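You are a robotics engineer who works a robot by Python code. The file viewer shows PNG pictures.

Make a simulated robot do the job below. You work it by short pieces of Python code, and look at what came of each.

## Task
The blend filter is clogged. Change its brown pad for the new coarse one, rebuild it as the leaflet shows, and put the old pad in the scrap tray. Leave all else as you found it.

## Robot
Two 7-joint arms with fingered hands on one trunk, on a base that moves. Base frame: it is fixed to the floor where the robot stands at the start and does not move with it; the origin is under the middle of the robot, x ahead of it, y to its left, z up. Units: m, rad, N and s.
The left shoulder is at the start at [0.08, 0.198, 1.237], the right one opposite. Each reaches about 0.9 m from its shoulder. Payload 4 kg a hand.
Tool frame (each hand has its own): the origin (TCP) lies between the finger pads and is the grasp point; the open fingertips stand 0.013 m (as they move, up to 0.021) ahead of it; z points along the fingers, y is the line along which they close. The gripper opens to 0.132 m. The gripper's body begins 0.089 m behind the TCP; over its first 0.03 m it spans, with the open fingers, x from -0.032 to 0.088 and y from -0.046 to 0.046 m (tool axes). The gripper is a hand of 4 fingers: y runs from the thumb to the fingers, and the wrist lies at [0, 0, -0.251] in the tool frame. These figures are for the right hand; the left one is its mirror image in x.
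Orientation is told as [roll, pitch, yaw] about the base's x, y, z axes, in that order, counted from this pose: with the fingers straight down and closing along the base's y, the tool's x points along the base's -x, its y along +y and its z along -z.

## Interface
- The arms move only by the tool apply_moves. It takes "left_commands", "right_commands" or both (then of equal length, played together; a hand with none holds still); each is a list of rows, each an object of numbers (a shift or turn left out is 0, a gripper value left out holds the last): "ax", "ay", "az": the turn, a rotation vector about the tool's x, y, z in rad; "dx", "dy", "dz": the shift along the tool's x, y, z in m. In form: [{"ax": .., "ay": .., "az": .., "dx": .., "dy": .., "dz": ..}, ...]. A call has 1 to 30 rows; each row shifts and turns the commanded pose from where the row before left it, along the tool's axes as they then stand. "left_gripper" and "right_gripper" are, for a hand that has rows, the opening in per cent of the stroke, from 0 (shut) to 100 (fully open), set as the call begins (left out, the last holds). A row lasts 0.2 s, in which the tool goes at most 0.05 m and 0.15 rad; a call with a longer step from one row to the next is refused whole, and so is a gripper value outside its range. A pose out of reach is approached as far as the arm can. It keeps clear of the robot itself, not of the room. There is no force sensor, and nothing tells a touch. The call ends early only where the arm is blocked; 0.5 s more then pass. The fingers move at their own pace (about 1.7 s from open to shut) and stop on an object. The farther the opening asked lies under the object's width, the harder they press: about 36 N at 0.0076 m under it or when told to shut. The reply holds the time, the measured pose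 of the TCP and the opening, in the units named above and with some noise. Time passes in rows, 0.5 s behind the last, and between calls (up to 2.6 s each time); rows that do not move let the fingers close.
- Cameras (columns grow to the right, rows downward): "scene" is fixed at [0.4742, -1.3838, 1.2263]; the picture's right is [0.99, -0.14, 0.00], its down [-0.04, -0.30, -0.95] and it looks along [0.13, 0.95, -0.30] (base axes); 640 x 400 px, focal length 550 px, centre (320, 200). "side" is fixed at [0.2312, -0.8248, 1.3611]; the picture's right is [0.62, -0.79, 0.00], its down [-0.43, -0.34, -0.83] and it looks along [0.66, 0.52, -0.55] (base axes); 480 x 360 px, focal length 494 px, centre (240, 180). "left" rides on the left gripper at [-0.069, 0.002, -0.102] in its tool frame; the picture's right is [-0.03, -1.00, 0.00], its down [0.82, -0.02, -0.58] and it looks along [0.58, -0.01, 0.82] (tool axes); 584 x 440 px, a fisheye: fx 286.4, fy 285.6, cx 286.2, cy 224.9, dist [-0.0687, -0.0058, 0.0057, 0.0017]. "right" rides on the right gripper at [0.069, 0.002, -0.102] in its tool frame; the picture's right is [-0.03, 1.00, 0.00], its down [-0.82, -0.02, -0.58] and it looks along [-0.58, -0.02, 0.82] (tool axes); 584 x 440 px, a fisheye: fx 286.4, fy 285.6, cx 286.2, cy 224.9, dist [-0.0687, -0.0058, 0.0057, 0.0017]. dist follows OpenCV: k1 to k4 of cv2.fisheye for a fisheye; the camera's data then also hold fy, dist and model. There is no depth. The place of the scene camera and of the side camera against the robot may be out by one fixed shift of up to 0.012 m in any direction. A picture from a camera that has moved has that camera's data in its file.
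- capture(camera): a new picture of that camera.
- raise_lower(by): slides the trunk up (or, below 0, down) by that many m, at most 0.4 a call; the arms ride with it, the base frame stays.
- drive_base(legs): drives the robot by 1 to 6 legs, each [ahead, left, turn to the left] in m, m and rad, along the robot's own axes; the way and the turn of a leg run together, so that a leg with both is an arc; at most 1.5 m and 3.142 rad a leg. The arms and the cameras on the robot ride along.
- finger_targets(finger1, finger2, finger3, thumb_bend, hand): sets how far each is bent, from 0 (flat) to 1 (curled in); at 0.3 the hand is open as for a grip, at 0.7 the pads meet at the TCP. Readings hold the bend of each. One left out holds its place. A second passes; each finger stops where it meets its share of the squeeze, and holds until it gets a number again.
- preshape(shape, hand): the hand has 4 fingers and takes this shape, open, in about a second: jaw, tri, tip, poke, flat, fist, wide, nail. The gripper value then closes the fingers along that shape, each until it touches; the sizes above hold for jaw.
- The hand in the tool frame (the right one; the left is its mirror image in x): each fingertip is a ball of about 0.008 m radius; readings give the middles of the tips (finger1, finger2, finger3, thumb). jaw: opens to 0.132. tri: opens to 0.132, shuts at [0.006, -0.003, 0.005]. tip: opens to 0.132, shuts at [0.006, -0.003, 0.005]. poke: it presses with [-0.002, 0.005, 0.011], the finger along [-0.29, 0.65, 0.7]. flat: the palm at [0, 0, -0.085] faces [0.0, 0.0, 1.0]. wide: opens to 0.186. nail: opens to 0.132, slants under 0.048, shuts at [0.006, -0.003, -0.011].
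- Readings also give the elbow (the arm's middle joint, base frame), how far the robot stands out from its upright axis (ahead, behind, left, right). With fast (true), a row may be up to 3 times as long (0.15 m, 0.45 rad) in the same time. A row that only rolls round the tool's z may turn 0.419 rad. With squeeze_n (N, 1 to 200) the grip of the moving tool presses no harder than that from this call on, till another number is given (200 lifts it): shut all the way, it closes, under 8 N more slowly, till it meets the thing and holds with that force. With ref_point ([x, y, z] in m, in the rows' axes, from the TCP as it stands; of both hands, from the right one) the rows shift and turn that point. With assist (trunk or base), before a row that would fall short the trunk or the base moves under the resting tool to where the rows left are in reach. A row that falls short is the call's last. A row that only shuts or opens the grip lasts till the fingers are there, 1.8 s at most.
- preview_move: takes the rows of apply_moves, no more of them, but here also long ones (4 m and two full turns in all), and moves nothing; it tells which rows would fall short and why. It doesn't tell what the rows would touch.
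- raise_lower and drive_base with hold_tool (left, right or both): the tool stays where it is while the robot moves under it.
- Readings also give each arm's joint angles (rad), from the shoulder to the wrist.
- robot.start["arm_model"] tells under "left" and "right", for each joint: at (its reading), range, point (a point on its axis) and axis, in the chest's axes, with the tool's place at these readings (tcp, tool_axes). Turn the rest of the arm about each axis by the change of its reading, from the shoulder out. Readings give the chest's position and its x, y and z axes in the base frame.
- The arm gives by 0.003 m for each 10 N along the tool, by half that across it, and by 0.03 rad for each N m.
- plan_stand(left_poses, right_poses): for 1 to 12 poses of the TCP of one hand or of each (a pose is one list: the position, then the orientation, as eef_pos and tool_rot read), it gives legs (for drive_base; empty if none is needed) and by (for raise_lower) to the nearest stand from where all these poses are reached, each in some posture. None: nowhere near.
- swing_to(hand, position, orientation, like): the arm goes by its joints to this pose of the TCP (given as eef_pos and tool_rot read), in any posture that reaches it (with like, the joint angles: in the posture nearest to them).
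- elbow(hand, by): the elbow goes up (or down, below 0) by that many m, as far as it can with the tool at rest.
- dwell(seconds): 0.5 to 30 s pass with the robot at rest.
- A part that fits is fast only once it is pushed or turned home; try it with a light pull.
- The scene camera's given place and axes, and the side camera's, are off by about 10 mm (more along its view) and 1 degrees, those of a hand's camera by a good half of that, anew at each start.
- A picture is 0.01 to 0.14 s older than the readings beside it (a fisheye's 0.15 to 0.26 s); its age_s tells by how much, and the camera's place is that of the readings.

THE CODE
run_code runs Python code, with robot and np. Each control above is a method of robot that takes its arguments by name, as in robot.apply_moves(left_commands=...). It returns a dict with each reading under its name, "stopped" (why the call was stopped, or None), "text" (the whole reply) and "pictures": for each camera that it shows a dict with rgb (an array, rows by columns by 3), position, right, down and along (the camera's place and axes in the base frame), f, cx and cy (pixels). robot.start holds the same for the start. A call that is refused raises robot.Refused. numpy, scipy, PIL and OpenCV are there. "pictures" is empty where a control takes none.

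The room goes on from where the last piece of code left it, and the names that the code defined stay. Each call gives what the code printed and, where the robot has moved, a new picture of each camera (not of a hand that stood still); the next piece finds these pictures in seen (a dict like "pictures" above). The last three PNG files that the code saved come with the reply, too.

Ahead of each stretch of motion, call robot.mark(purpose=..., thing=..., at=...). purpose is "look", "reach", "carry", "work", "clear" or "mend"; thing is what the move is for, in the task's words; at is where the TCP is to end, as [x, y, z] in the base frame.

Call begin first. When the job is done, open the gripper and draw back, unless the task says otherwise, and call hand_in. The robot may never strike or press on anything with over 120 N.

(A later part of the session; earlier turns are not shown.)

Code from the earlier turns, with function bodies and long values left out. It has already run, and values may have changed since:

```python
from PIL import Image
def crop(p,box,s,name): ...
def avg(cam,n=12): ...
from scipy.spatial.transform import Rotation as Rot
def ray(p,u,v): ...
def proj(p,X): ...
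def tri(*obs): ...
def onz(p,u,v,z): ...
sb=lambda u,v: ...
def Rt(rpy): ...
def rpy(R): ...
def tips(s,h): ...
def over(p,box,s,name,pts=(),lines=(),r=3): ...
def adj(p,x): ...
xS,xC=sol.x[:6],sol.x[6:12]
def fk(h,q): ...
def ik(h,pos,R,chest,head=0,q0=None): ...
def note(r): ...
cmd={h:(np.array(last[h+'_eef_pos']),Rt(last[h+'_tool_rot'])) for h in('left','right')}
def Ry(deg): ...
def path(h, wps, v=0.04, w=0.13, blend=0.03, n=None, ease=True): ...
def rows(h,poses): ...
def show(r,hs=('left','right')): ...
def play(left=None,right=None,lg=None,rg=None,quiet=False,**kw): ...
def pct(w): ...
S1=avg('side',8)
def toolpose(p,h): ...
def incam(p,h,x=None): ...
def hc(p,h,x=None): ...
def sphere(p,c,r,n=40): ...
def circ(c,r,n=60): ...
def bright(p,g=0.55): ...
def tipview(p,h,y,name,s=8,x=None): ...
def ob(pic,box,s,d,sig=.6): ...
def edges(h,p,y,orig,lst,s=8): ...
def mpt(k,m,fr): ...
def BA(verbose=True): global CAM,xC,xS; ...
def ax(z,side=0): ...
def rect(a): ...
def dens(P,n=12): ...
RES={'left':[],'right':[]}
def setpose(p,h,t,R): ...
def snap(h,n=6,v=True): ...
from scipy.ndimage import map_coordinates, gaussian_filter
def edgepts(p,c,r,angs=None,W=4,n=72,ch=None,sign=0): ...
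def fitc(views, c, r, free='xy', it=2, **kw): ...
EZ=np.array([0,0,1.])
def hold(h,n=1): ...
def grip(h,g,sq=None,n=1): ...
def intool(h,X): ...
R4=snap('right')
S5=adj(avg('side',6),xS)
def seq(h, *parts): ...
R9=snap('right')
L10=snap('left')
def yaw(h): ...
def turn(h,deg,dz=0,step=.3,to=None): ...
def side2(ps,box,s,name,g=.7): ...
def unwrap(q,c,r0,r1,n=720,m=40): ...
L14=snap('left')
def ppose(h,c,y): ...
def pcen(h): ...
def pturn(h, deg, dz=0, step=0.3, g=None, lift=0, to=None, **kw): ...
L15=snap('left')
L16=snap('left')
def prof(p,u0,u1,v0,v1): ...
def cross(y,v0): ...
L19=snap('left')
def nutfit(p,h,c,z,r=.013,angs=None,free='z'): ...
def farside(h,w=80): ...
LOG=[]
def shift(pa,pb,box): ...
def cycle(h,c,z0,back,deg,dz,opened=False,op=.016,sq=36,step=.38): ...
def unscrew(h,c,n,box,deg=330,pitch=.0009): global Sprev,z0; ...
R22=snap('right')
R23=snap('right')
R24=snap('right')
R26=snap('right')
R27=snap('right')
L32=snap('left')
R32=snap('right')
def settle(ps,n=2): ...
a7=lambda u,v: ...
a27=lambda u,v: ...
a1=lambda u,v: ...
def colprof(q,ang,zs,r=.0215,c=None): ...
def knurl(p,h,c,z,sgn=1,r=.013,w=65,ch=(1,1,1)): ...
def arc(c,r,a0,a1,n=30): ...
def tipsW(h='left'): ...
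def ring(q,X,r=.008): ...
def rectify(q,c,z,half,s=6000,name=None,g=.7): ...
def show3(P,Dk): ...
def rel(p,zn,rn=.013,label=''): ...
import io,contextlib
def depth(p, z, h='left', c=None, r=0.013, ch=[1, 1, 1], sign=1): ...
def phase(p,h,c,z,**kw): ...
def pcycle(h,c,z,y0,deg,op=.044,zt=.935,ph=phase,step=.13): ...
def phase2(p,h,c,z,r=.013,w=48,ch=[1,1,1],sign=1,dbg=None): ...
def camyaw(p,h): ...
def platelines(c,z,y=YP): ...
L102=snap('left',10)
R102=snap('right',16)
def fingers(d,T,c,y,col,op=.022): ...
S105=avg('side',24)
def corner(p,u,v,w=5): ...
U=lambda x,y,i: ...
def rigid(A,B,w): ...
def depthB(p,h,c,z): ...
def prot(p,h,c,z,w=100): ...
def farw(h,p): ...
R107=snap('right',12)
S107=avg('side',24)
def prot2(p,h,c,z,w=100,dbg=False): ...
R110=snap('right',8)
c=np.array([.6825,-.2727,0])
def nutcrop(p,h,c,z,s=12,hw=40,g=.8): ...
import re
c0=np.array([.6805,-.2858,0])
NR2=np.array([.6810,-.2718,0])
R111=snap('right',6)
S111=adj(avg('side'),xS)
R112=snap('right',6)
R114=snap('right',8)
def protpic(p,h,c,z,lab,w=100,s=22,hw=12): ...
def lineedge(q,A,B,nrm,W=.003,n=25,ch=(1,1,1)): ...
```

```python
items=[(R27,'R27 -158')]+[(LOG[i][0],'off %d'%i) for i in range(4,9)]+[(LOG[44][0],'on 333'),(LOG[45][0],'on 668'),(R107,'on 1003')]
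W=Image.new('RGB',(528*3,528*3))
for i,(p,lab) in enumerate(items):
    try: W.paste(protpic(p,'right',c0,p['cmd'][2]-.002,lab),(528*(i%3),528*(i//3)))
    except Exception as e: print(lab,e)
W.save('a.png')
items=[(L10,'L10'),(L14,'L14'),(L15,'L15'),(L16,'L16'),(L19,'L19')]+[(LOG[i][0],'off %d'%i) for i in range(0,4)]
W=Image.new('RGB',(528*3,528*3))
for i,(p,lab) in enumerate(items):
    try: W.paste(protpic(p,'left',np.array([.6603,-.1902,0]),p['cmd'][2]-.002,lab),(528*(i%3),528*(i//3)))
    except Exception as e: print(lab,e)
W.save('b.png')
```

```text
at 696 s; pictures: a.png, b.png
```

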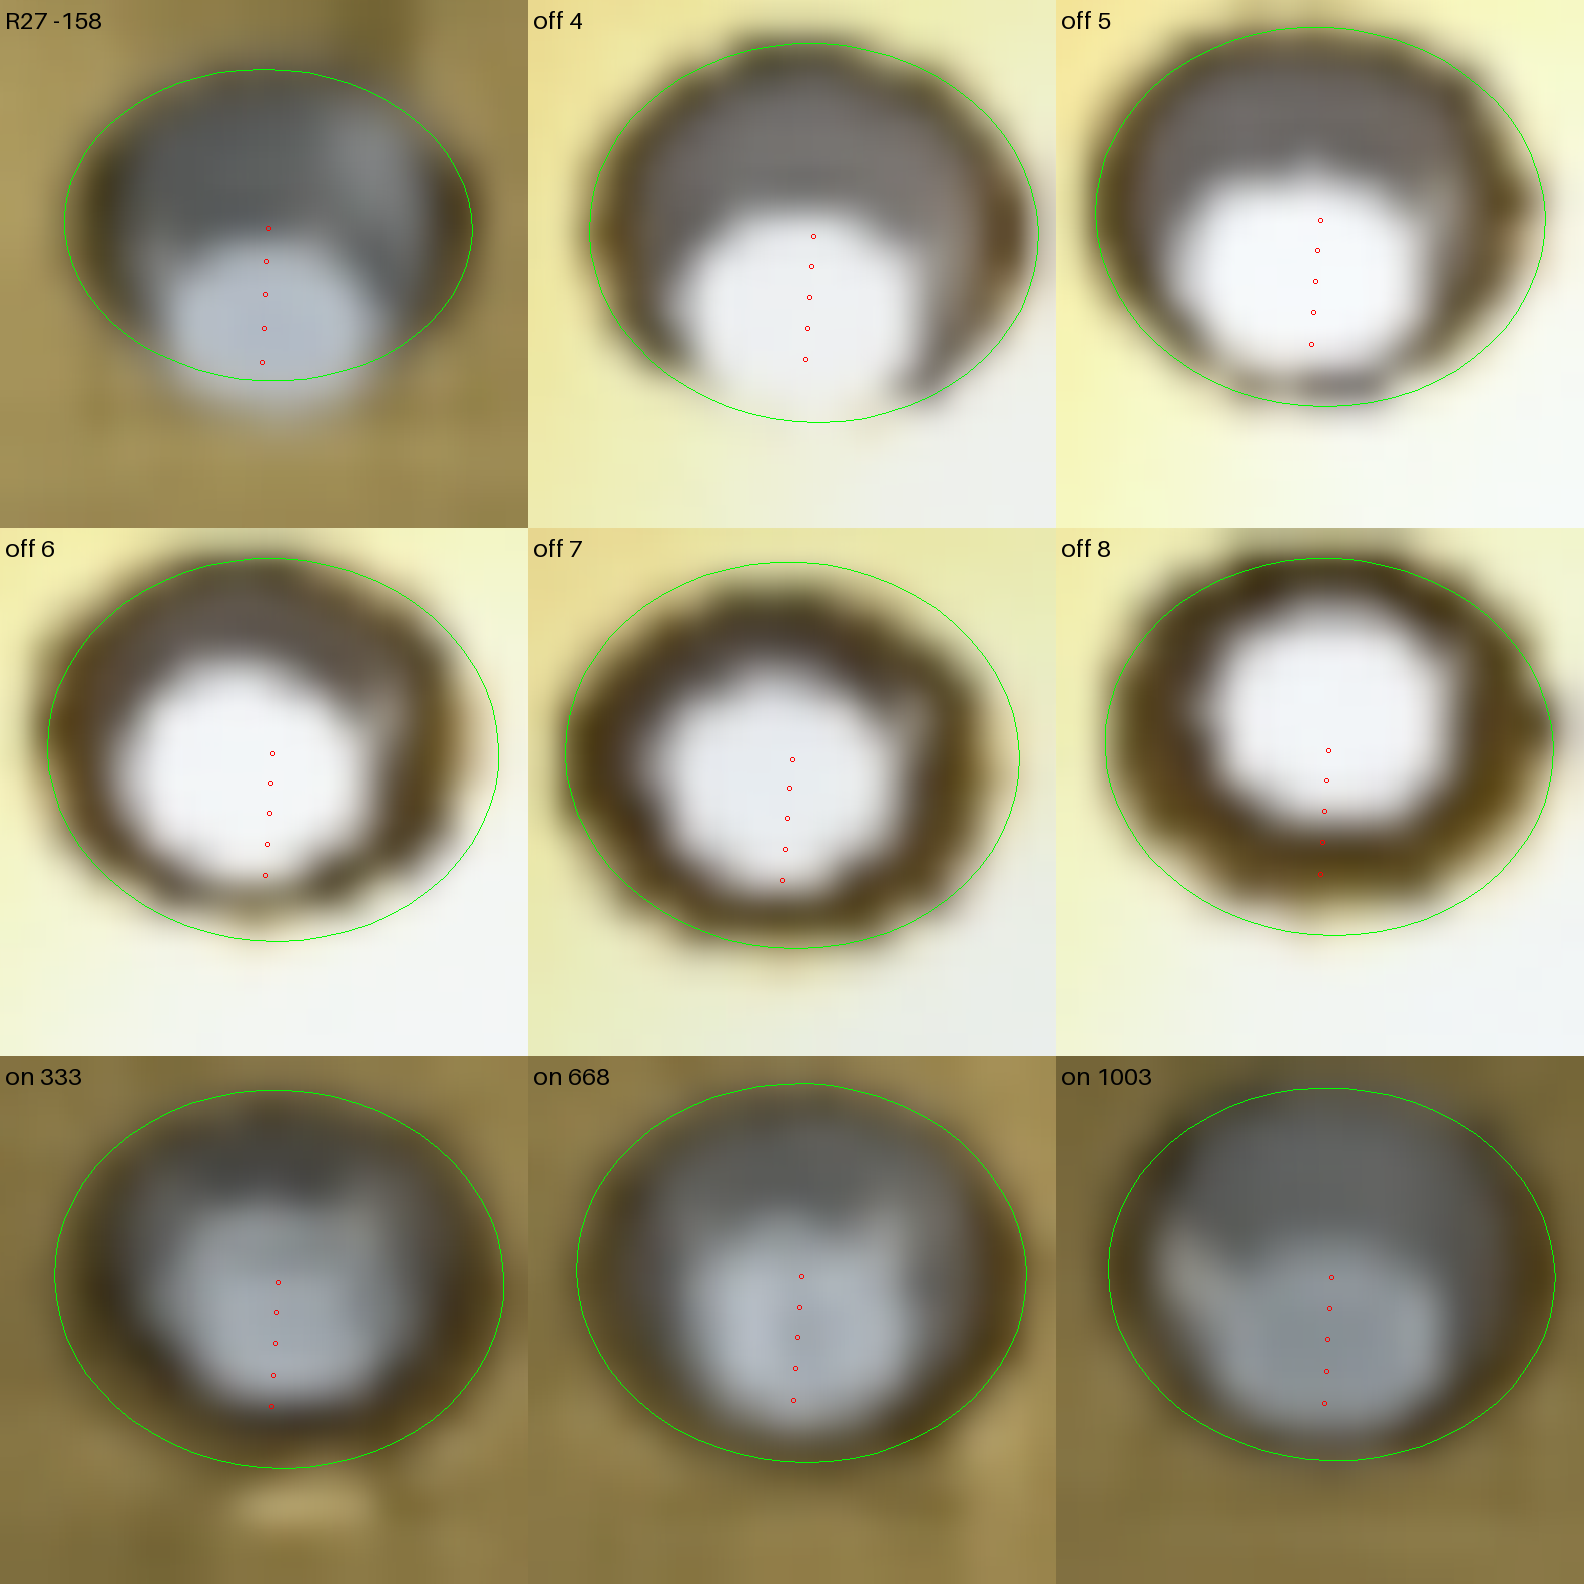

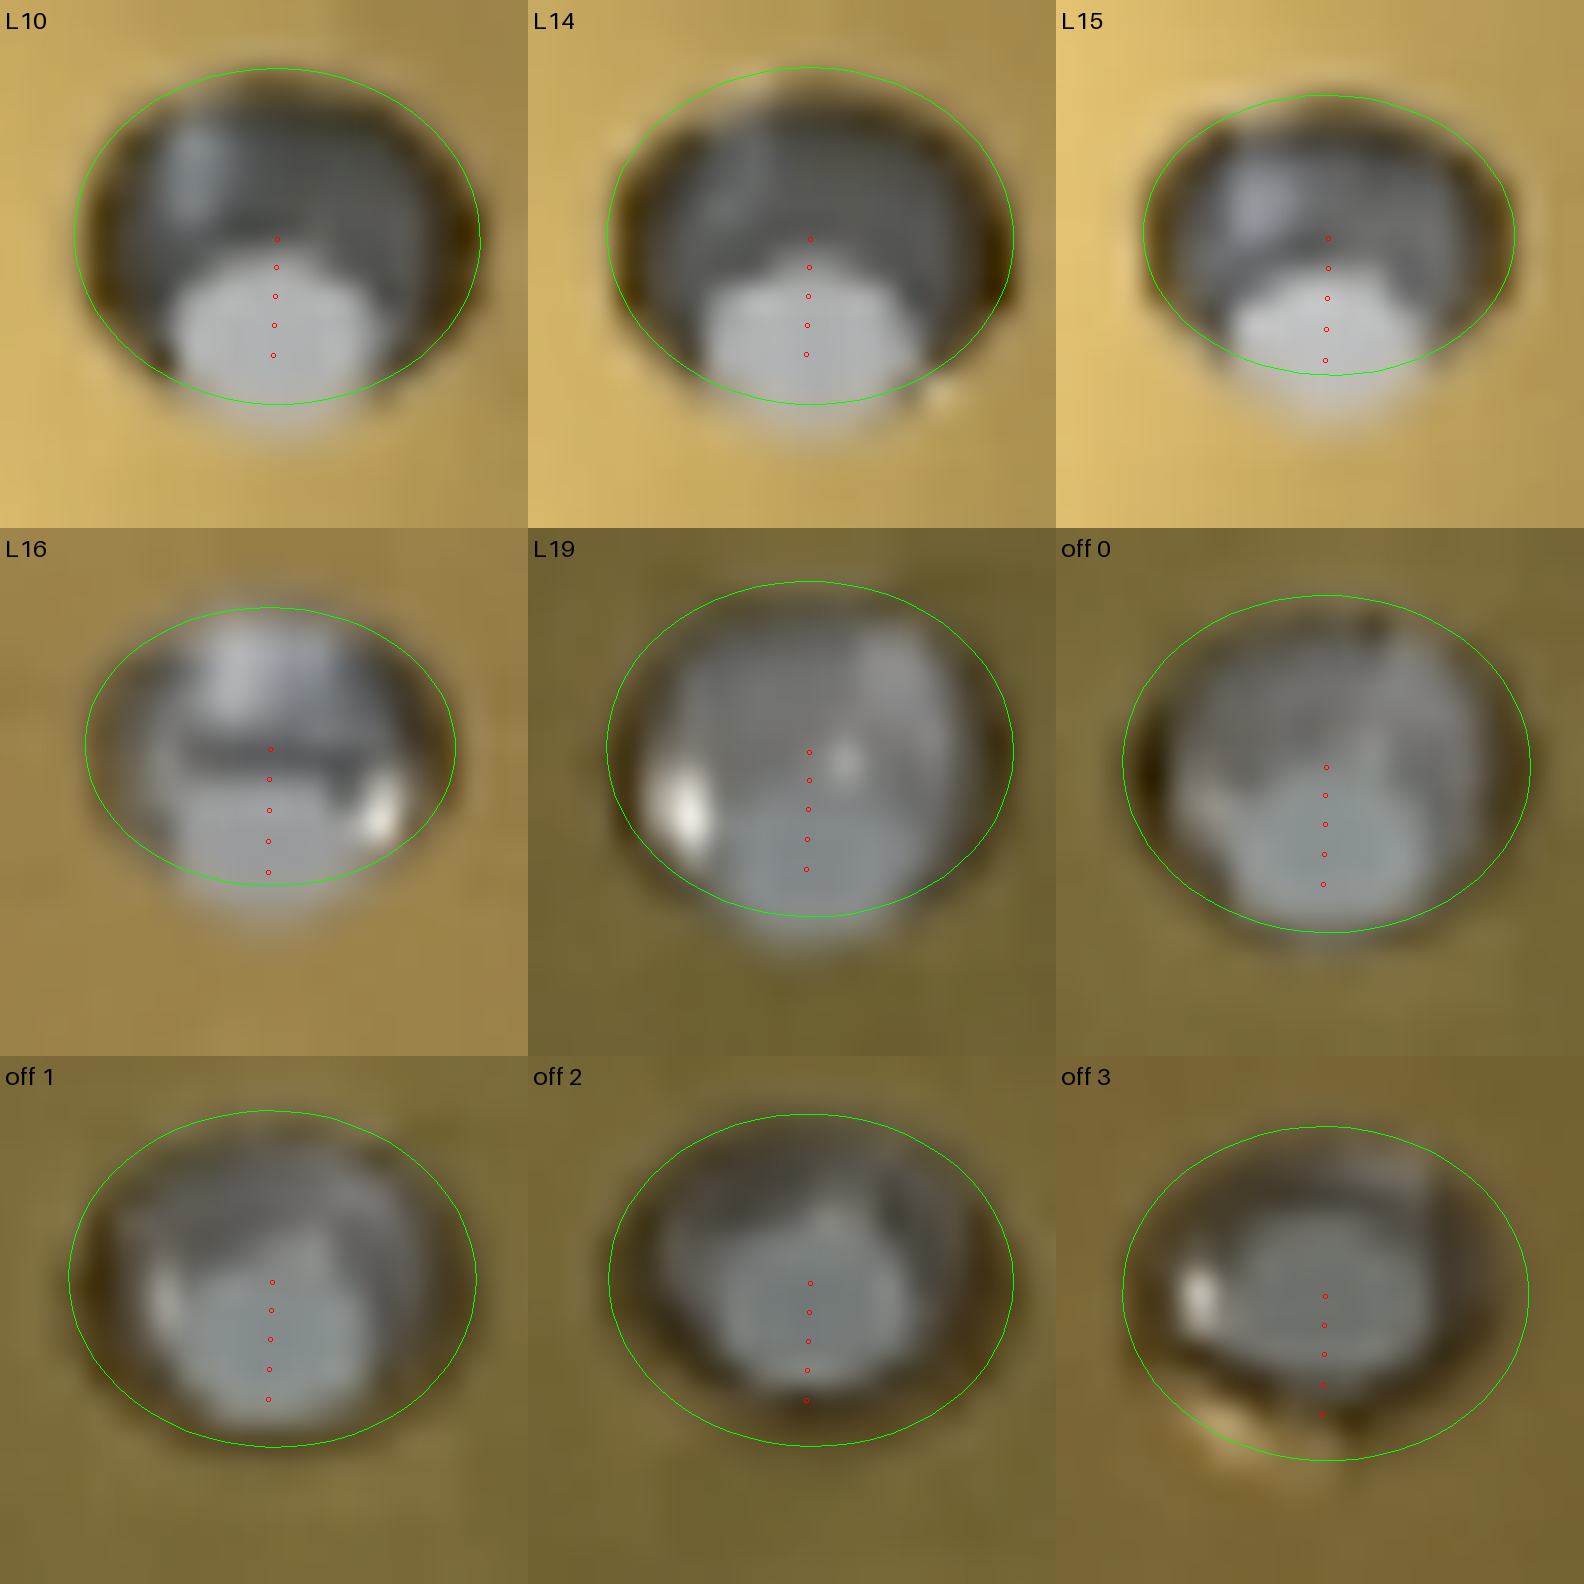

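```python
a=hc(R32,'right');b=hc(R102,'right')
u,v=proj(a,[.6708,-.2375,.93])[0];print(u,v)
box=(int(u-60),int(v-70),int(u+60),int(v+50))
side2([R32,R102],box,7,'a.png',g=.7)
side2([L32,L102],(190,60,390,330),4,'b.png',g=.8)
```

```text
269.39935752056874 350.88730427264164
at 696 s; pictures: a.png, b.png
```

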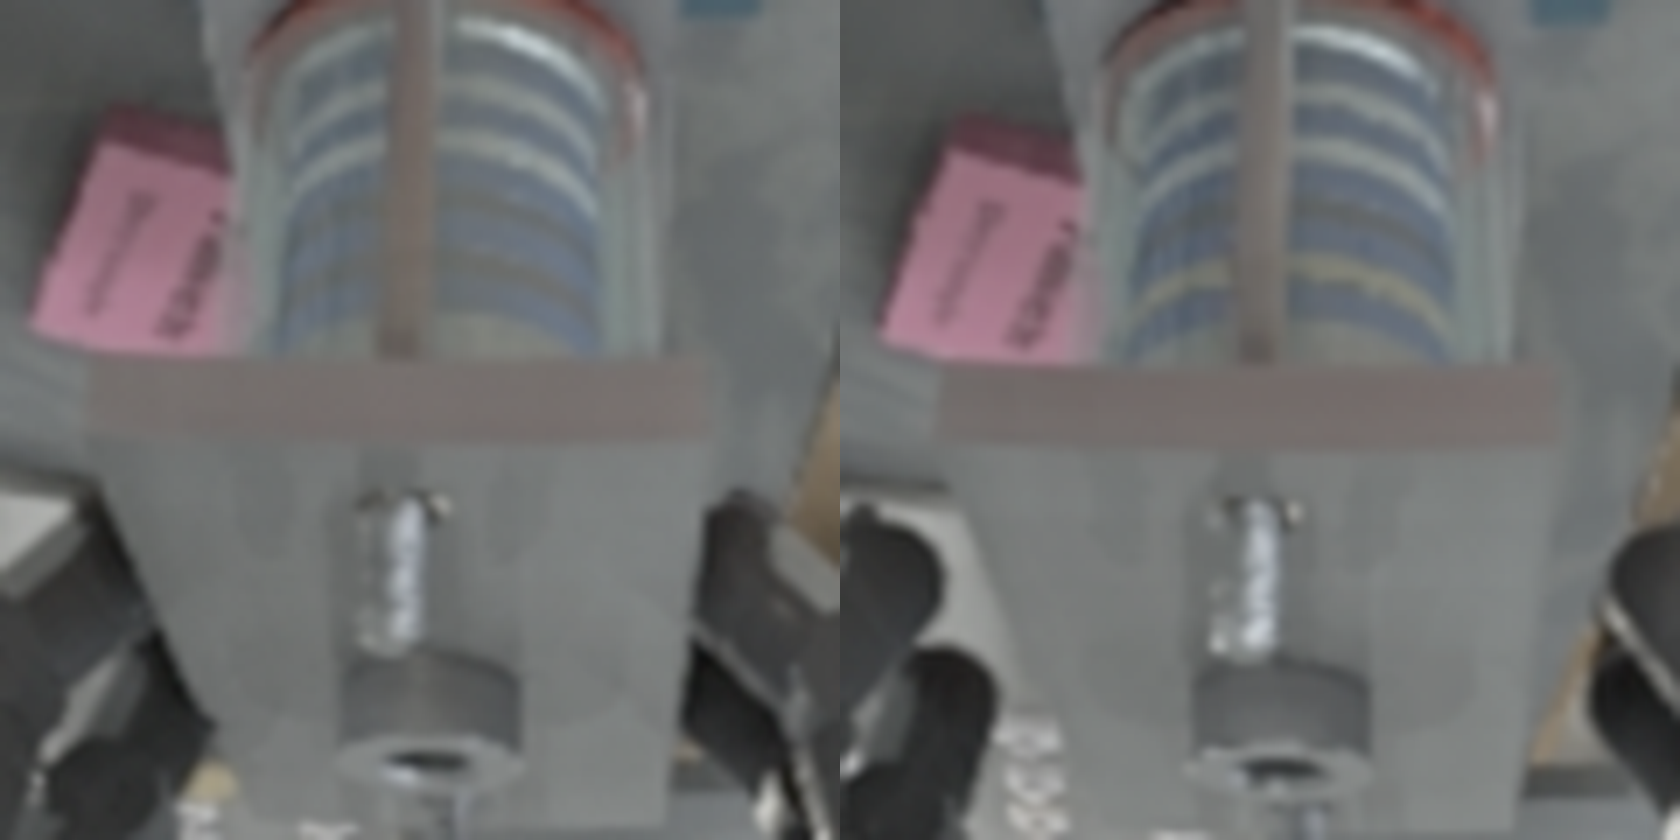

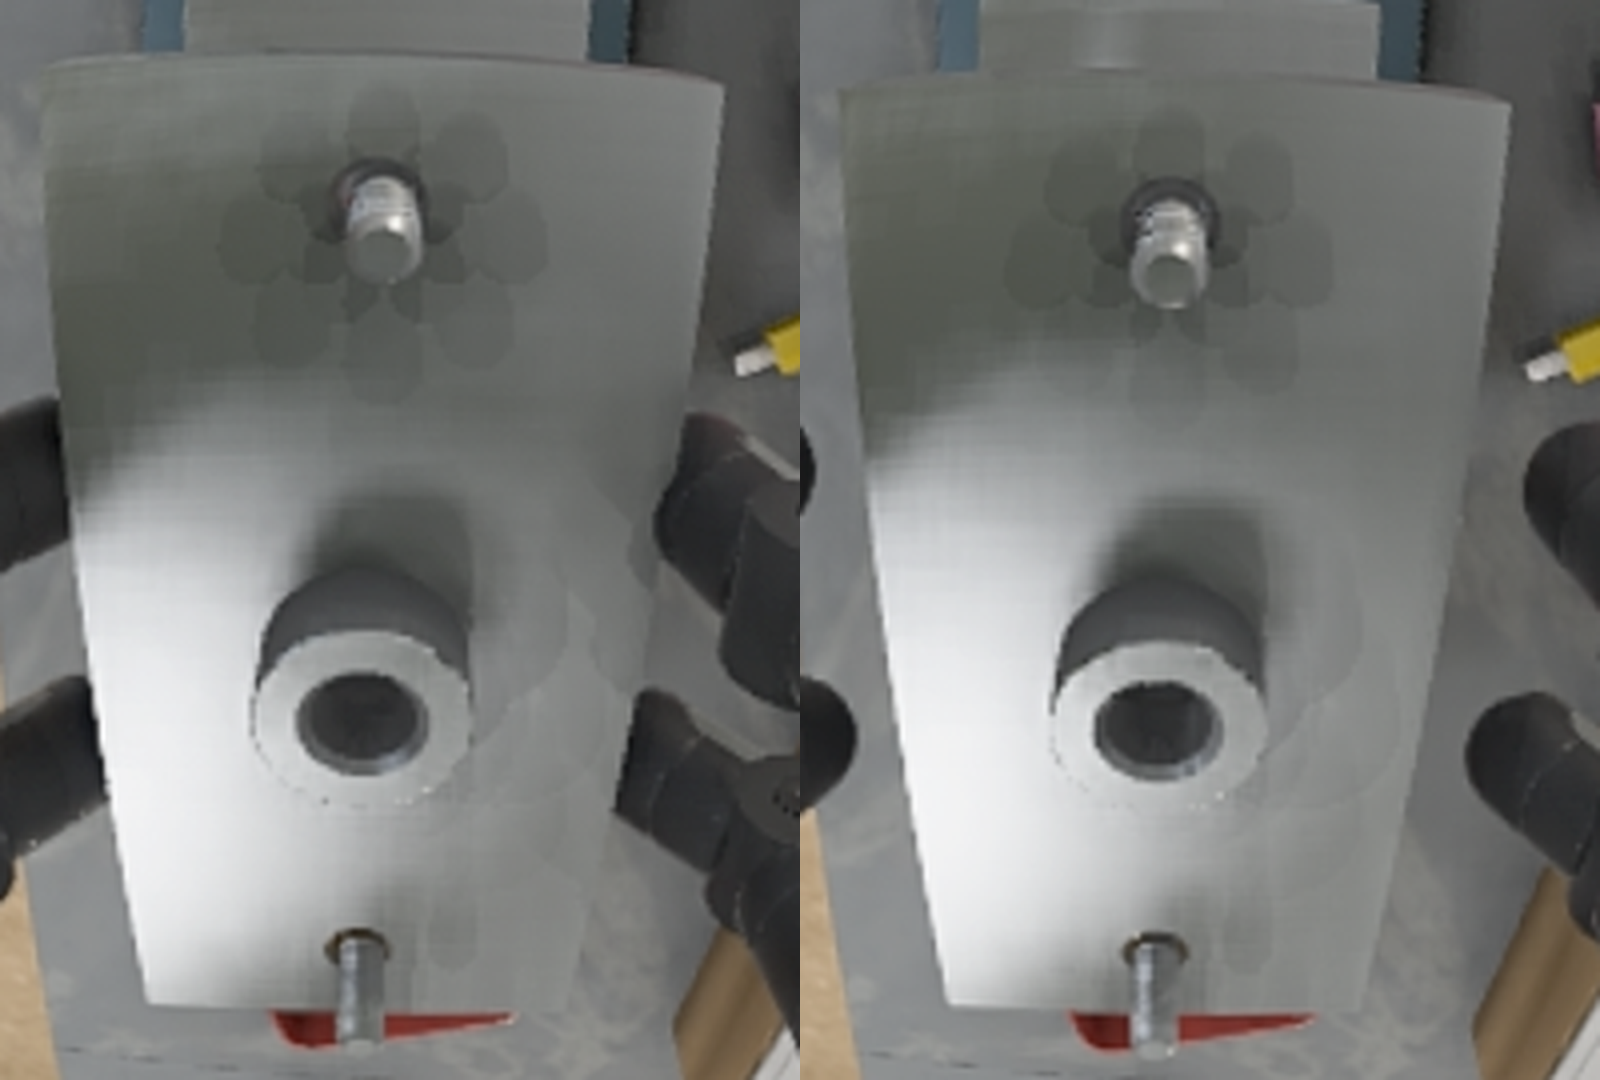

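```python
def nutpx(p,h,c,z,w=70):
    q=hc(p,h);t,R=toolpose(p,h);y=np.degrees(rpy(R)[2])+(180 if h=='left' else 0)
    with contextlib.redirect_stdout(io.StringIO()):
        x=fitc([(q,y+np.r_[-w:w+1:3.])],c*[1,1,0]+EZ*z,.013,'xy',W=5,ch=[1,0,-1],sign=-1,it=3)
    return (q,*proj(q,x[:3])[0])
print('then',tri(nutpx(R23,'right',c0,.9686),nutpx(R27,'right',c0,.969)),tri(nutpx(R24,'right',c0,.9686),nutpx(R27,'right',c0,.969)),tri(nutpx(R26,'right',c0,.9686),nutpx(R27,'right',c0,.969)))
print('now (prot 1.4)',tri(nutpx(R110,'right',c,.9708),nutpx(R111,'right',NR2,.9708)))
for h in('right','left'):
    Z=np.array(RES[h]).reshape(-1,2,3).mean(1)*1000
    print(h,len(Z));print(np.round(Z[:,2],1).tolist())
```

```text
then (array([ 0.6803, -0.2863,  0.9707]), [0.0001, 0.0001]) (array([ 0.678 , -0.2858,  0.9678]), [0.0006, 0.0006]) (array([ 0.6805, -0.2861,  0.9709]), [0.0001, 0.0001])
now (prot 1.4) (array([ 0.6824, -0.2724,  0.9704]), [0.0, 0.0])
right 85
[0.6, 0.6, 0.6, 1.2, 1.4, 1.3, 1.3, 1.3, 1.2, 0.7, 0.4, -1.0, -0.8, -0.9, 0.8, 1.0, 1.0, 1.0, 0.4, 0.5, 0.5, 1.5, 1.2, 2.1, 2.6, 1.8, 1.3, -0.0, 0.7, 0.9, 0.7, 0.3, 1.1, 1.4, 1.6, 1.4, 1.3, 1.3, 1.5, 1.6, 1.5, 1.5, 1.5, 1.4, 0.9, 1.5, 1.5, 1.1, 1.3, 1.1, 0.9, -0.5, 0.0, 0.1, 0.0, 0.5, 0.4, 0.5, 1.1, 0.3, 0.4, 1.0, 0.8, 0.8, 0.8, 0.9, 0.7, 0.2, 0.4, 0.5, 1.3, 1.3, 0.6, 1.3, 0.9, 2.6, 0.4, 3.7, 2.9, -0.4, -0.3, 1.8, 0.2, 3.6, 2.1]
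left 150
[1.2, 1.0, 1.0, -0.6, 1.1, 1.3, 0.9, 0.5, 1.1, -0.1, 0.4, 0.3, 0.6, -0.7, -0.8, 0.8, 0.1, 0.3, 0.3, 0.3, 0.0, 0.4, 0.2, 0.6, 0.8, 0.8, 1.0, 2.0, 1.6, 1.0, 2.6, 1.3, 2.6, 1.1, 1.3, 1.3, 2.2, 1.9, 1.0, 1.7, 2.5, 1.9, 1.2, 1.3, 0.6, 1.1, 1.1, 1.3, 0.9, 1.7, 1.6, 1.3, 1.3, 1.4, 1.4, 1.6, 1.8, 2.6, 1.4, 2.2, 2.3, 1.4, 1.8, 1.8, 1.3, 0.9, 1.3, 1.8, 1.0, 0.0, 1.1, 0.9, 0.7, 0.6, 0.8, 0.5, 1.2, 1.1, 1.4, 1.5, 1.4, 0.8, 0.2, 0.5, 0.1, -0.4, 1.7, 1.9, 0.6, 0.6, 1.8, 0.7, 1.3, 1.4, 1.5, 1.6, 2.3, 2.2, 0.6, 2.9, 2.2, 1.2, 1.7, 2.5, 0.7, 2.1, 1.9, 2.0, 1.6, 1.7, 1.2, 1.5, 2.7, 4.1, 2.8, 2.8, 2.9, 2.9, 2.4, 2.8, 2.9, 2.0, 1.7, 1.7, 2.3, 1.7, 1.1, 2.7, 1.8, 2.1, 2.3, 3.2, 3.0, 2.2, 2.3, 2.6, 2.8, 3.6, 2.9, 2.9, 2.8, 2.1, 3.4, 3.7, 4.0, 2.9, 2.5, 2.9, 3.1, 4.3]
at 696 s; pictures: none, as the robot has not moved
```

```python
def ruler(p,h,c,zs,box,s,rr=(.003,),g=.7):
    q=hc(p,h);return over(bright(q,g),box,s,None,lines=[circ(c*[1,1,0]+EZ*z,r) for z,r in zs])
q=hc(R102,'right');u0,v0=209+(1253-840)/7-.5,280+647/7-.5
tip=onz(q,u0,v0,.9744);print(tip)
a=ruler(R102,'right',tip,[(.9744,.002),(.9744-.016,.004),(.9744-.0145,.004)],(250,340,290,385),20)
q=hc(R111,'right');x=nutfit(R111,'right',NR2,.9704,angs=farside('right',0)[0]*0+162+np.r_[-95:96:3.],free='xy')
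b=ruler(R111,'right',x[:3],[(.9704,.013),(.9704-.0126,.013),(.9704-.011,.013)],(238,195,318,275),11)
W=Image.new('RGB',(a.width+b.width,900));W.paste(a,(0,0));W.paste(b,(a.width,0));W.save('a.png')
u,v=proj(hc(R4,'right'),[.6708,-.2375,.955])[0];print(u,v)
side2([R4,R9,R22],(int(u-40),int(v-45),int(u+40),int(v+35)),7,'b.png')
```

```text
[ 0.6798 -0.2891  0.9744]
fit [ 0.6823 -0.2724  0.9704  0.013 ] n 64 med 0.08
270.3501750845279 311.12257054167736
at 696 s; pictures: a.png, b.png
```

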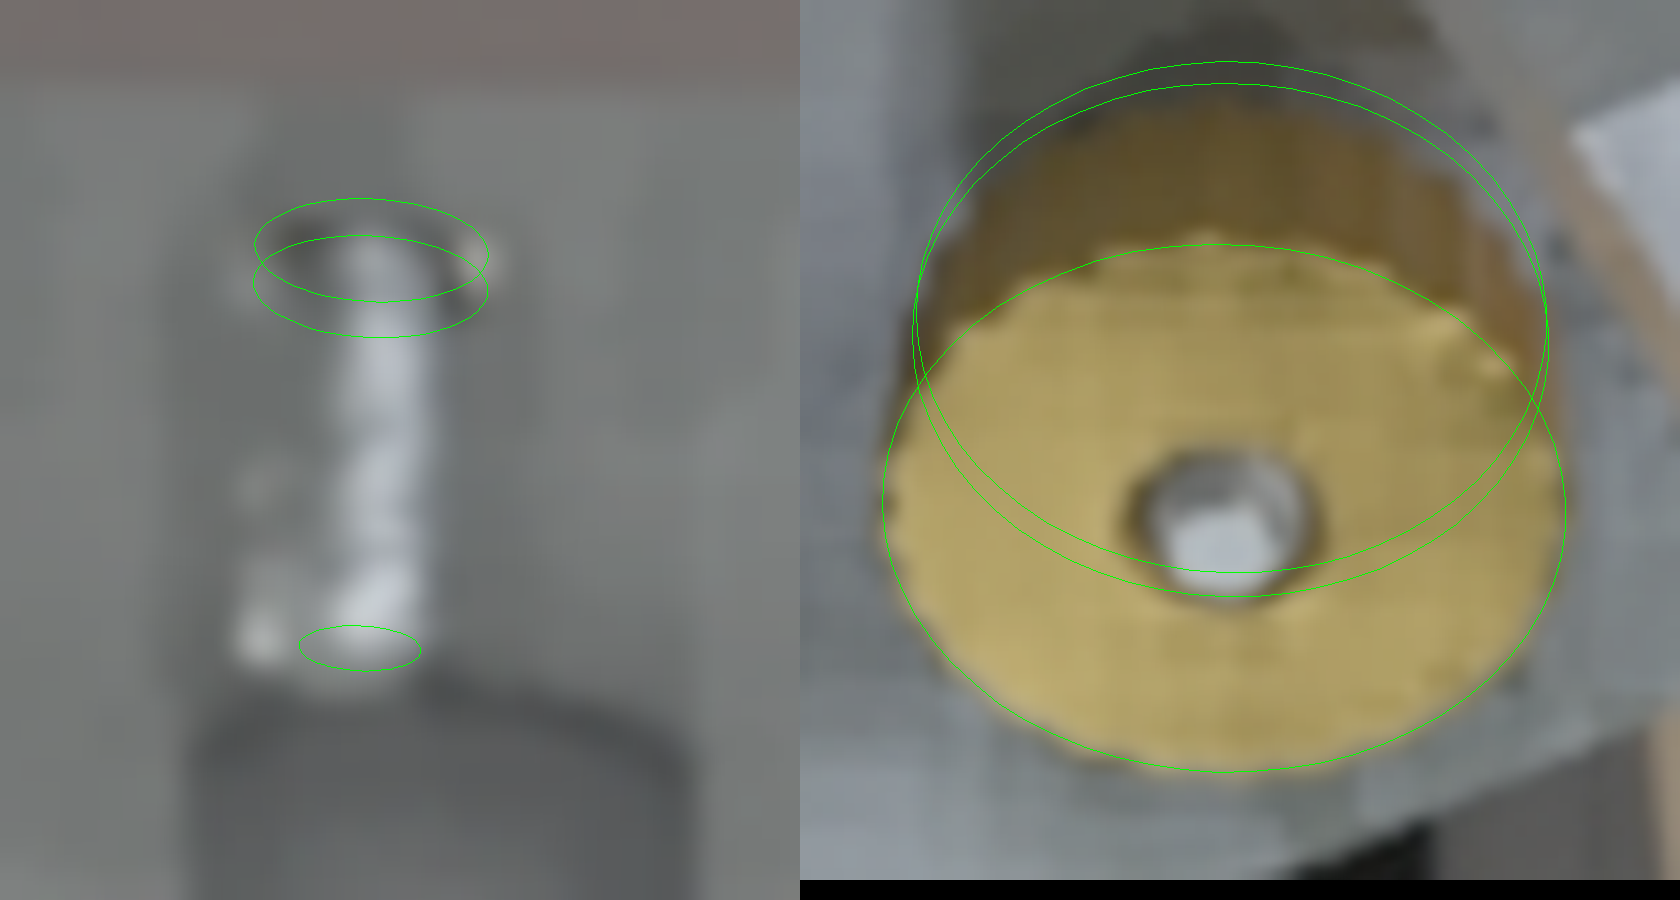

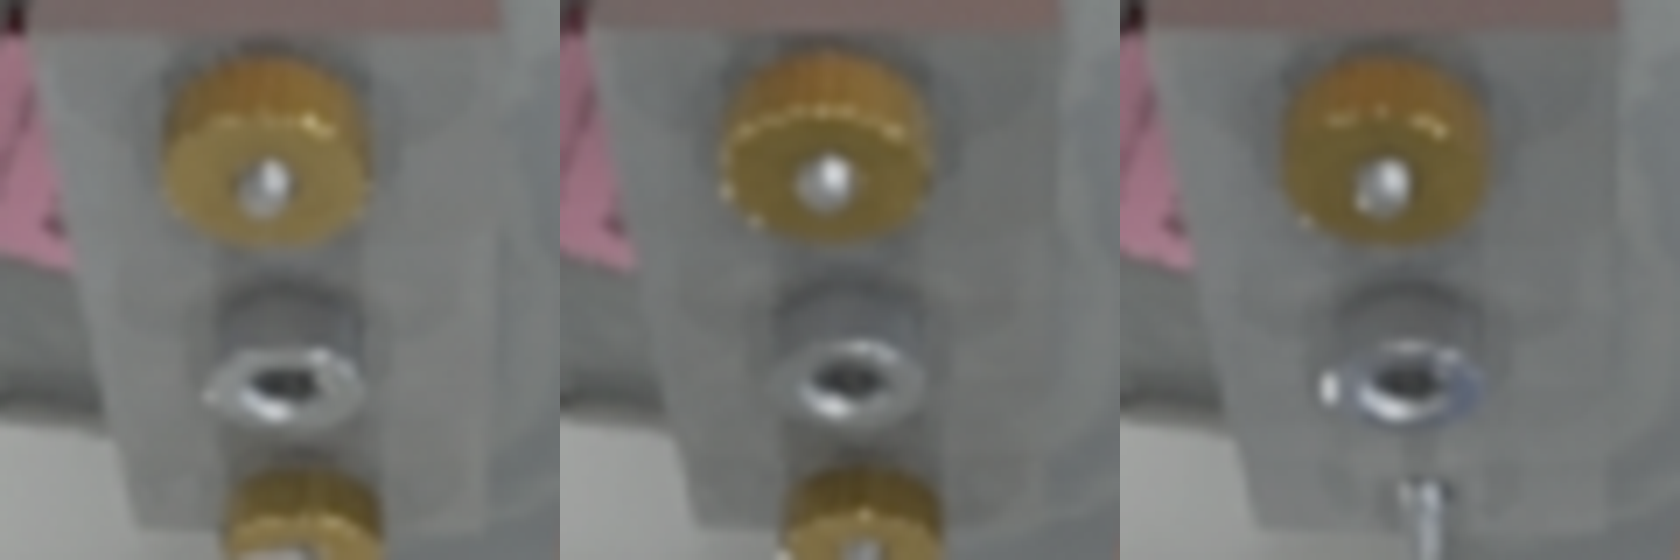

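```python
NR3=np.array([.6850,-.2712,0]);p0,R0=cmd['right']
robot.mark(purpose='reach',thing='right brass nut',at=(NR3+EZ*.9717).tolist())
ps=path('right',[(p0+EZ*.024,Ry(8)),(NR3+EZ*.994,Ry(25))],v=.016,w=.14,blend=.015,ease=False)
keep=cmd['right'];cmd['right']=ps[-1];ps+=turn('right',160,to=NR3+EZ*.990,step=.41);cmd['right']=keep
for p,R in ps: print(np.round(p,4),round(np.degrees(rpy(R)[2])))
r=play(right=settle(ps,1),rg=pct(.020));R115=snap('right',8)
for fr in('xyz','xy'): x=nutfit(R115,'right',NR3,.9697,angs=farside('right',95),free=fr)
print(prot2(R115,'right',NR3,.9697))
a=protpic(R115,'right',NR3,.9697,'R115');b=nutcrop(R115,'right',NR3,.9697,5,hw=70);W=Image.new('RGB',(1228,700));W.paste(a,(0,0));W.paste(b,(528,0));W.save('a.png')
```

```text
[ 0.6416 -0.2746  0.9857] 5
[ 0.6536 -0.2737  0.9939] 13
[ 0.6693 -0.2724  0.994 ] 19
[ 0.685  -0.2712  0.994 ] 25
[ 0.685  -0.2712  0.9937] 38
[ 0.685  -0.2712  0.9931] 61
[ 0.685  -0.2712  0.9926] 83
[ 0.685  -0.2712  0.992 ] 105
[ 0.685  -0.2712  0.9914] 127
[ 0.685  -0.2712  0.9909] 149
[ 0.685  -0.2712  0.9903] 172
[ 0.685  -0.2712  0.99  ] -175
t 699.1 stopped None chest [0.2117, -0.0386, 1.3491]
  right [0.6854, -0.27, 0.9929] [0.002, -0.001, -3.002] w 0.0187 cmd [ 0.685  -0.2712  0.99  ] q [0.218, -0.508, 1.604, 0.878, 2.075, 2.601, -2.896]
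right cam-cmd [0.0014 0.     0.0008] read-cmd [0.0004 0.0012 0.0029] mean [0.0003 0.001  0.0015] rot err [-0.0022  0.0014  0.0264]
fit [ 0.6855 -0.2724  0.968   0.013 ] n 48 med 0.06
fit [ 0.6866 -0.2724  0.9697  0.013 ] n 48 med 0.1
2.43
at 699 s; pictures: scene, right, side, a.png
```

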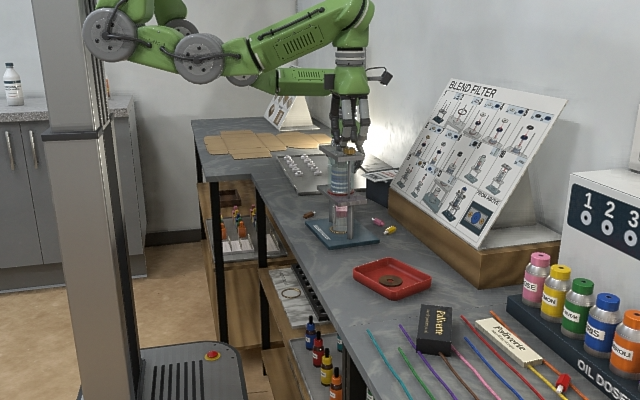

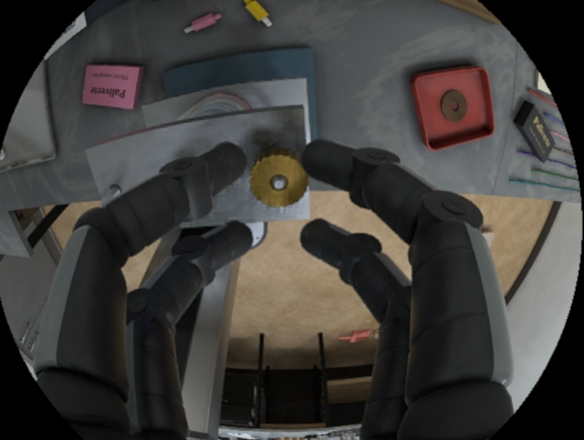

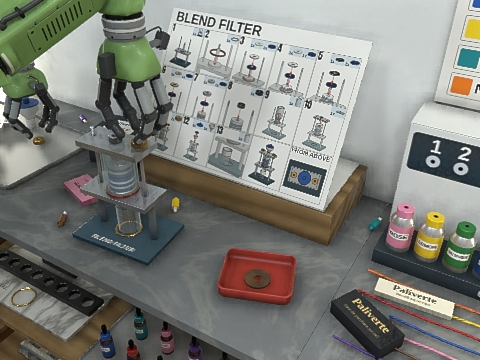

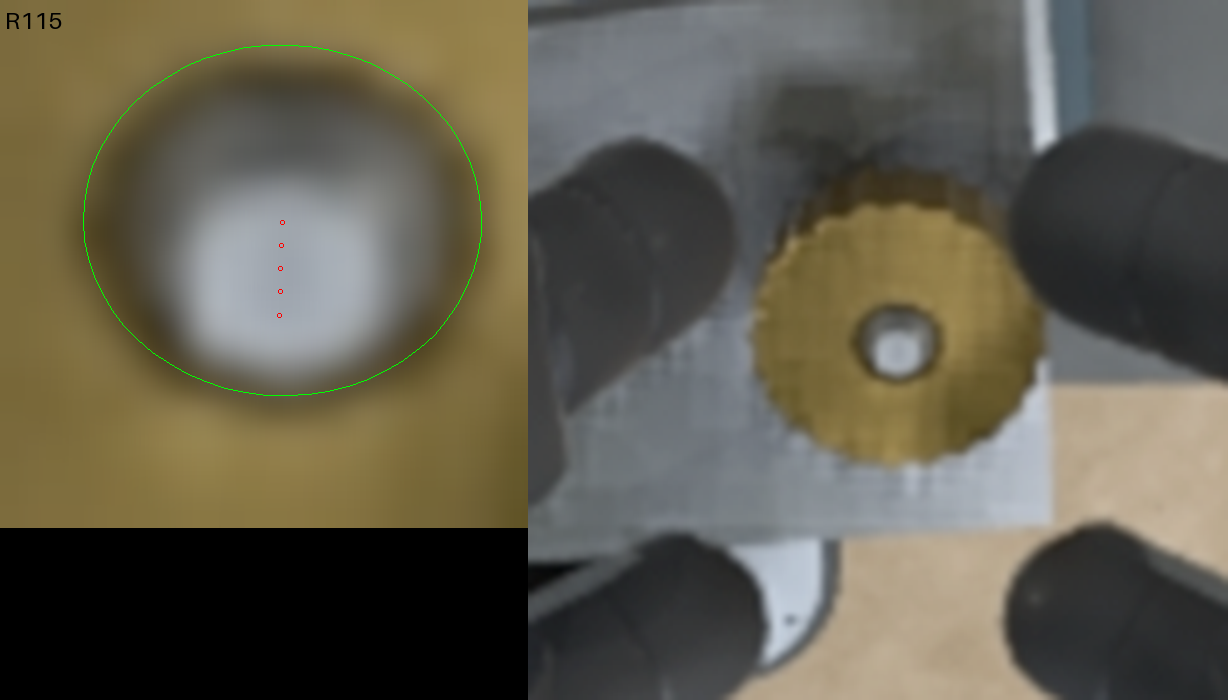

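```python
for i in range(6):
    r=robot.capture(camera='right');t,R=toolpose(r['pictures']['right'],'right')
    print(t-cmd['right'][0],Rot.from_matrix(R@cmd['right'][1].T).as_rotvec(),r.get('right_tool_rot'),r.get('right_joint angles'))
print(yaw('right'),[k for k in r.keys()])
am=robot.start['arm_model']['right'];print(am.keys() if isinstance(am,dict) else am)
```

```text
[0.0014 0.     0.0008] [-0.0022  0.0019  0.0005] None None
[0.0014 0.     0.0008] [-0.0022  0.0019  0.0005] None None
[0.0014 0.     0.0008] [-0.0022  0.0019  0.0005] None None
[0.0014 0.     0.0008] [-0.0022  0.0019  0.0005] None None
[0.0014 0.     0.0008] [-0.0022  0.0019  0.0005] None None
[0.0014 0.     0.0008] [-0.0022  0.0019  0.0005] None None
-175.00000000000003 ['stopped', 'text', 'taken', 'pictures']
dict_keys(['at', 'range', 'point', 'axis', 'slides', 'tcp', 'tool_axes'])
at 699 s; pictures: none, as the robot has not moved
```

```python
def fixrot(p,h,y):
    t,R=toolpose(p,h);q=setpose(p,h,p['cmd'],Ry(y));q['cmd']=p['cmd'];return q
R115=fixrot(R115,'right',185);R114f=fixrot(R114,'right',3)
print(tri(nutpx(R114f,'right',NR3,.9697),nutpx(R115,'right',NR3,.9697)))
for z in(.968,.9697): print(onz(*nutpx(R114f,'right',NR3,z),z),onz(*nutpx(R115,'right',NR3,z),z))
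q=hc(R115,'right');print('left rod',onz(q,115,191,.972))
S115=adj(avg('side'),xS)
print([np.round(shift(S111,S115,b),2) for b in((68,225,90,245),(130,250,160,270),(165,215,190,240))])
crop(bright(R115,.8),(70,90,330,240),5,'a.png')
```

```text
(array([ 0.6868, -0.2714,  0.9702]), [0.0009, 0.0009])
[ 0.6895 -0.2704  0.968 ] [ 0.6855 -0.2724  0.968 ]
[ 0.6873 -0.2705  0.9697] [ 0.6866 -0.2723  0.9697]
left rod [ 0.6761 -0.189   0.972 ]
[array([1.2 , 0.03], dtype=float32), array([ 2.56, -1.32], dtype=float32), array([ 1.17, -1.05], dtype=float32)]
at 699 s; pictures: a.png
```

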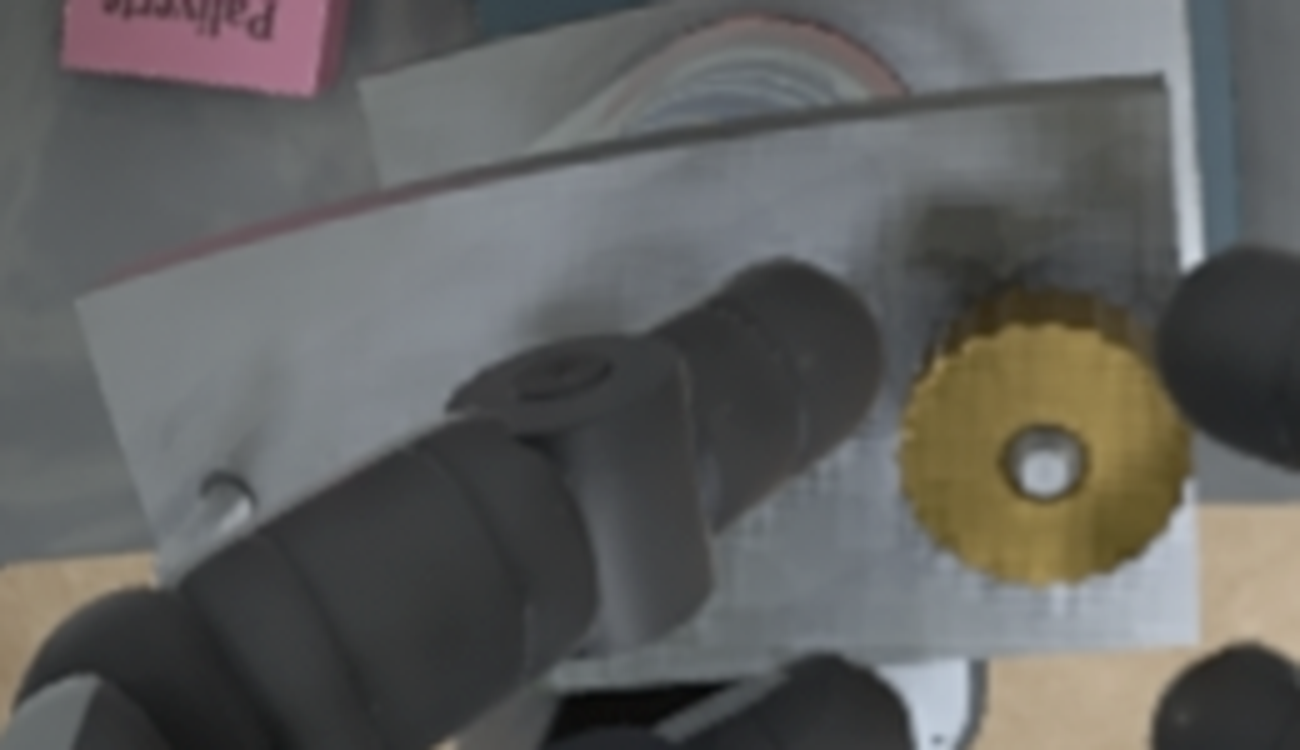

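```python
NR3=np.array([.6863,-.2717,0])
robot.mark(purpose='reach',thing='right brass nut',at=(NR3+EZ*.9717).tolist())
r=play(right=settle(path('right',[(NR3+EZ*.9717,None)],v=.007),1));R116=snap('right',6)
x=nutfit(R116,'right',NR3,.9697,angs=farside('right',95),free='xy');print(intool('right',x),prot2(R116,'right',NR3,.9697))
if np.linalg.norm(x[:2]-NR3[:2])<.002:
    robot.mark(purpose='work',thing='right brass nut',at=(NR3+EZ*.9712).tolist())
    r=play(right=hold('right',1)+settle(turn('right',-52.5,dz=-.0001,step=.25),1),rg=0,squeeze_n=36);R117=snap('right',6)
    print(r['right_fingertips'])
    print(phase2(R116,'right',NR3,.9697),phase2(R117,'right',NR3,.9697),phase(R116,'right',NR3,.9697),phase(R117,'right',NR3,.9697),prot2(R117,'right',NR3,.9697))
    ims=[]
    for p in(R116,R117):
        im,d,T=rectify(hc(p,'right'),NR3,.9697,.02,s=18000);ims.append(im)
    W=Image.new('RGB',(1440,720));W.paste(ims[0],(0,0));W.paste(ims[1],(720,0));W.save('a.png')
```

```text
t 700.3 stopped None chest [0.2116, -0.0386, 1.3492]
  right [0.6859, -0.2721, 0.9751] [0.002, -0.004, -3.006] w 0.0187 cmd [ 0.6863 -0.2717  0.9717] q [0.216, -0.494, 1.529, 0.916, 2.119, 2.548, -2.848]
right cam-cmd [-0.0006  0.0007  0.0003] read-cmd [-0.0004 -0.0004  0.0034] mean [-0.0001  0.0009  0.0013] rot err [-0.0018  0.0033  0.0227]
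fit [ 0.6885 -0.2727  0.9697  0.013 ] n 48 med 0.11
[0.0021 0.0013 0.002 ] 2.51
at 700 s; pictures: scene, right, side
```

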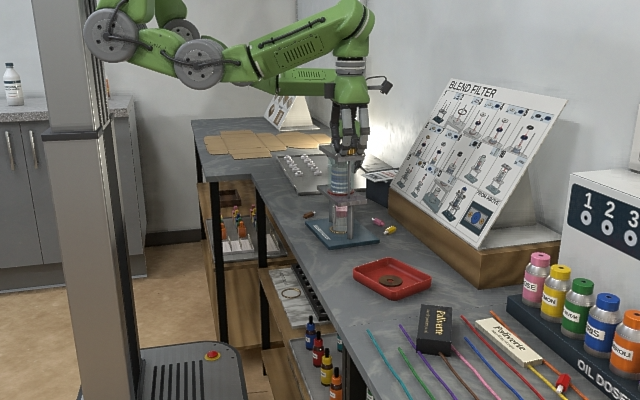

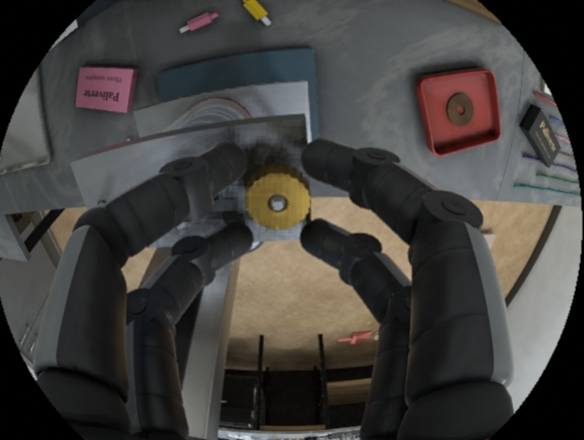

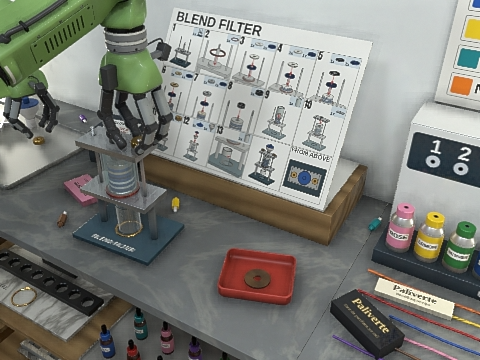

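```python
def blob(p,u,v,w=14,col=None):
    im=p['rgb'].astype(float);u=int(u);v=int(v);s=im[v-w:v+w+1,u-w:u+w+1];d=s[...,0]-s[...,1]
    return d
R116f=fixrot(R116,'right',185)
for nm,p,y,uv in(('R110',R110,5,(122.5,142)),('R111',R111,162,(446.5,40.5)),('R113',R113,3,(113.5,163)),('R114',R114,3,(119.5,180)),('R115',R115,185,(453.5,104)),('R116',R116,185,(460,108))):
    f=fixrot(p,'right',y);q=hc(f,'right');P_=onz(q,*uv,.763);d=P_-p['cmd'];print(nm,P_,round(np.degrees(np.arctan2(d[1],d[0])),1),round(np.hypot(*d[:2]),4))
x=nutfit(R116f,'right',NR3,.9697,angs=farside('right',100),free='xyz');print(intool('right',x))
for nm,p in(('R107',R107),('on668',LOG[45][0]),('on333',LOG[44][0]),('off4',LOG[4][0]),('off5',LOG[5][0]),('off6',LOG[6][0])):
    t,R=toolpose(p,'right');y=np.degrees(rpy(R)[2]);print(nm,end=' ')
    x=fitc([(hc(p,'right'),y+np.r_[-100:101:4.])],t-EZ*.002,.013,'xyz',W=4,ch=[1,0,-1],sign=-1,it=3);print('    ',R.T@(x[:3]-t),np.round(proj(hc(p,'right'),x[:3]),1))
print(proj(hc(R116f,'right'),nutfit(R116f,'right',NR3,.9697,angs=farside('right',100),free='xyz')[:3]))
```

```text
R110 [ 0.7386 -0.4878  0.763 ] -73.9 0.2102
R111 [ 0.7442 -0.4867  0.763 ] -77.6 0.2143
R113 [ 0.738  -0.4875  0.763 ] -70.8 0.2275
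R114 [ 0.7416 -0.4842  0.763 ] -64.4 0.2324
R115 [ 0.7308 -0.4874  0.763 ] -78.0 0.221
R116 [ 0.7312 -0.487   0.763 ] -78.2 0.2199
fit [ 0.6864 -0.2728  0.9669  0.013 ] n 51 med 0.09
[-0.0001  0.0011  0.0048]
R107 fit [ 0.6801 -0.286   0.971   0.013 ] n 51 med 0.1
     [-0.0003  0.0003 -0.0001] [[274.9 209.8]]
on668 fit [ 0.6803 -0.2858  0.9704  0.013 ] n 51 med 0.1
     [-0.0002 -0.0001  0.0014] [[273.9 207.3]]
on333 fit [ 0.6803 -0.2859  0.9715  0.013 ] n 51 med 0.09
     [-0.0002  0.      0.0013] [[274.2 207.5]]
off4 fit [ 0.6818 -0.2855  0.9722  0.013 ] n 43 med 0.16
     [ 0.0012 -0.0002 -0.001 ] [[273.2 207.6]]
off5 fit [ 0.6821 -0.2852  0.9732  0.013 ] n 41 med 0.24
     [ 0.0017 -0.0002 -0.0011] [[273.  206.8]]
off6 fit [ 0.6823 -0.2849  0.9731  0.013 ] n 39 med 0.16
     [ 0.002  -0.0004 -0.0001] [[272.7 204.8]]
fit [ 0.6864 -0.2728  0.9669  0.013 ] n 51 med 0.09
[[277.1733 202.6414]]
at 700 s; pictures: none, as the robot has not moved
```

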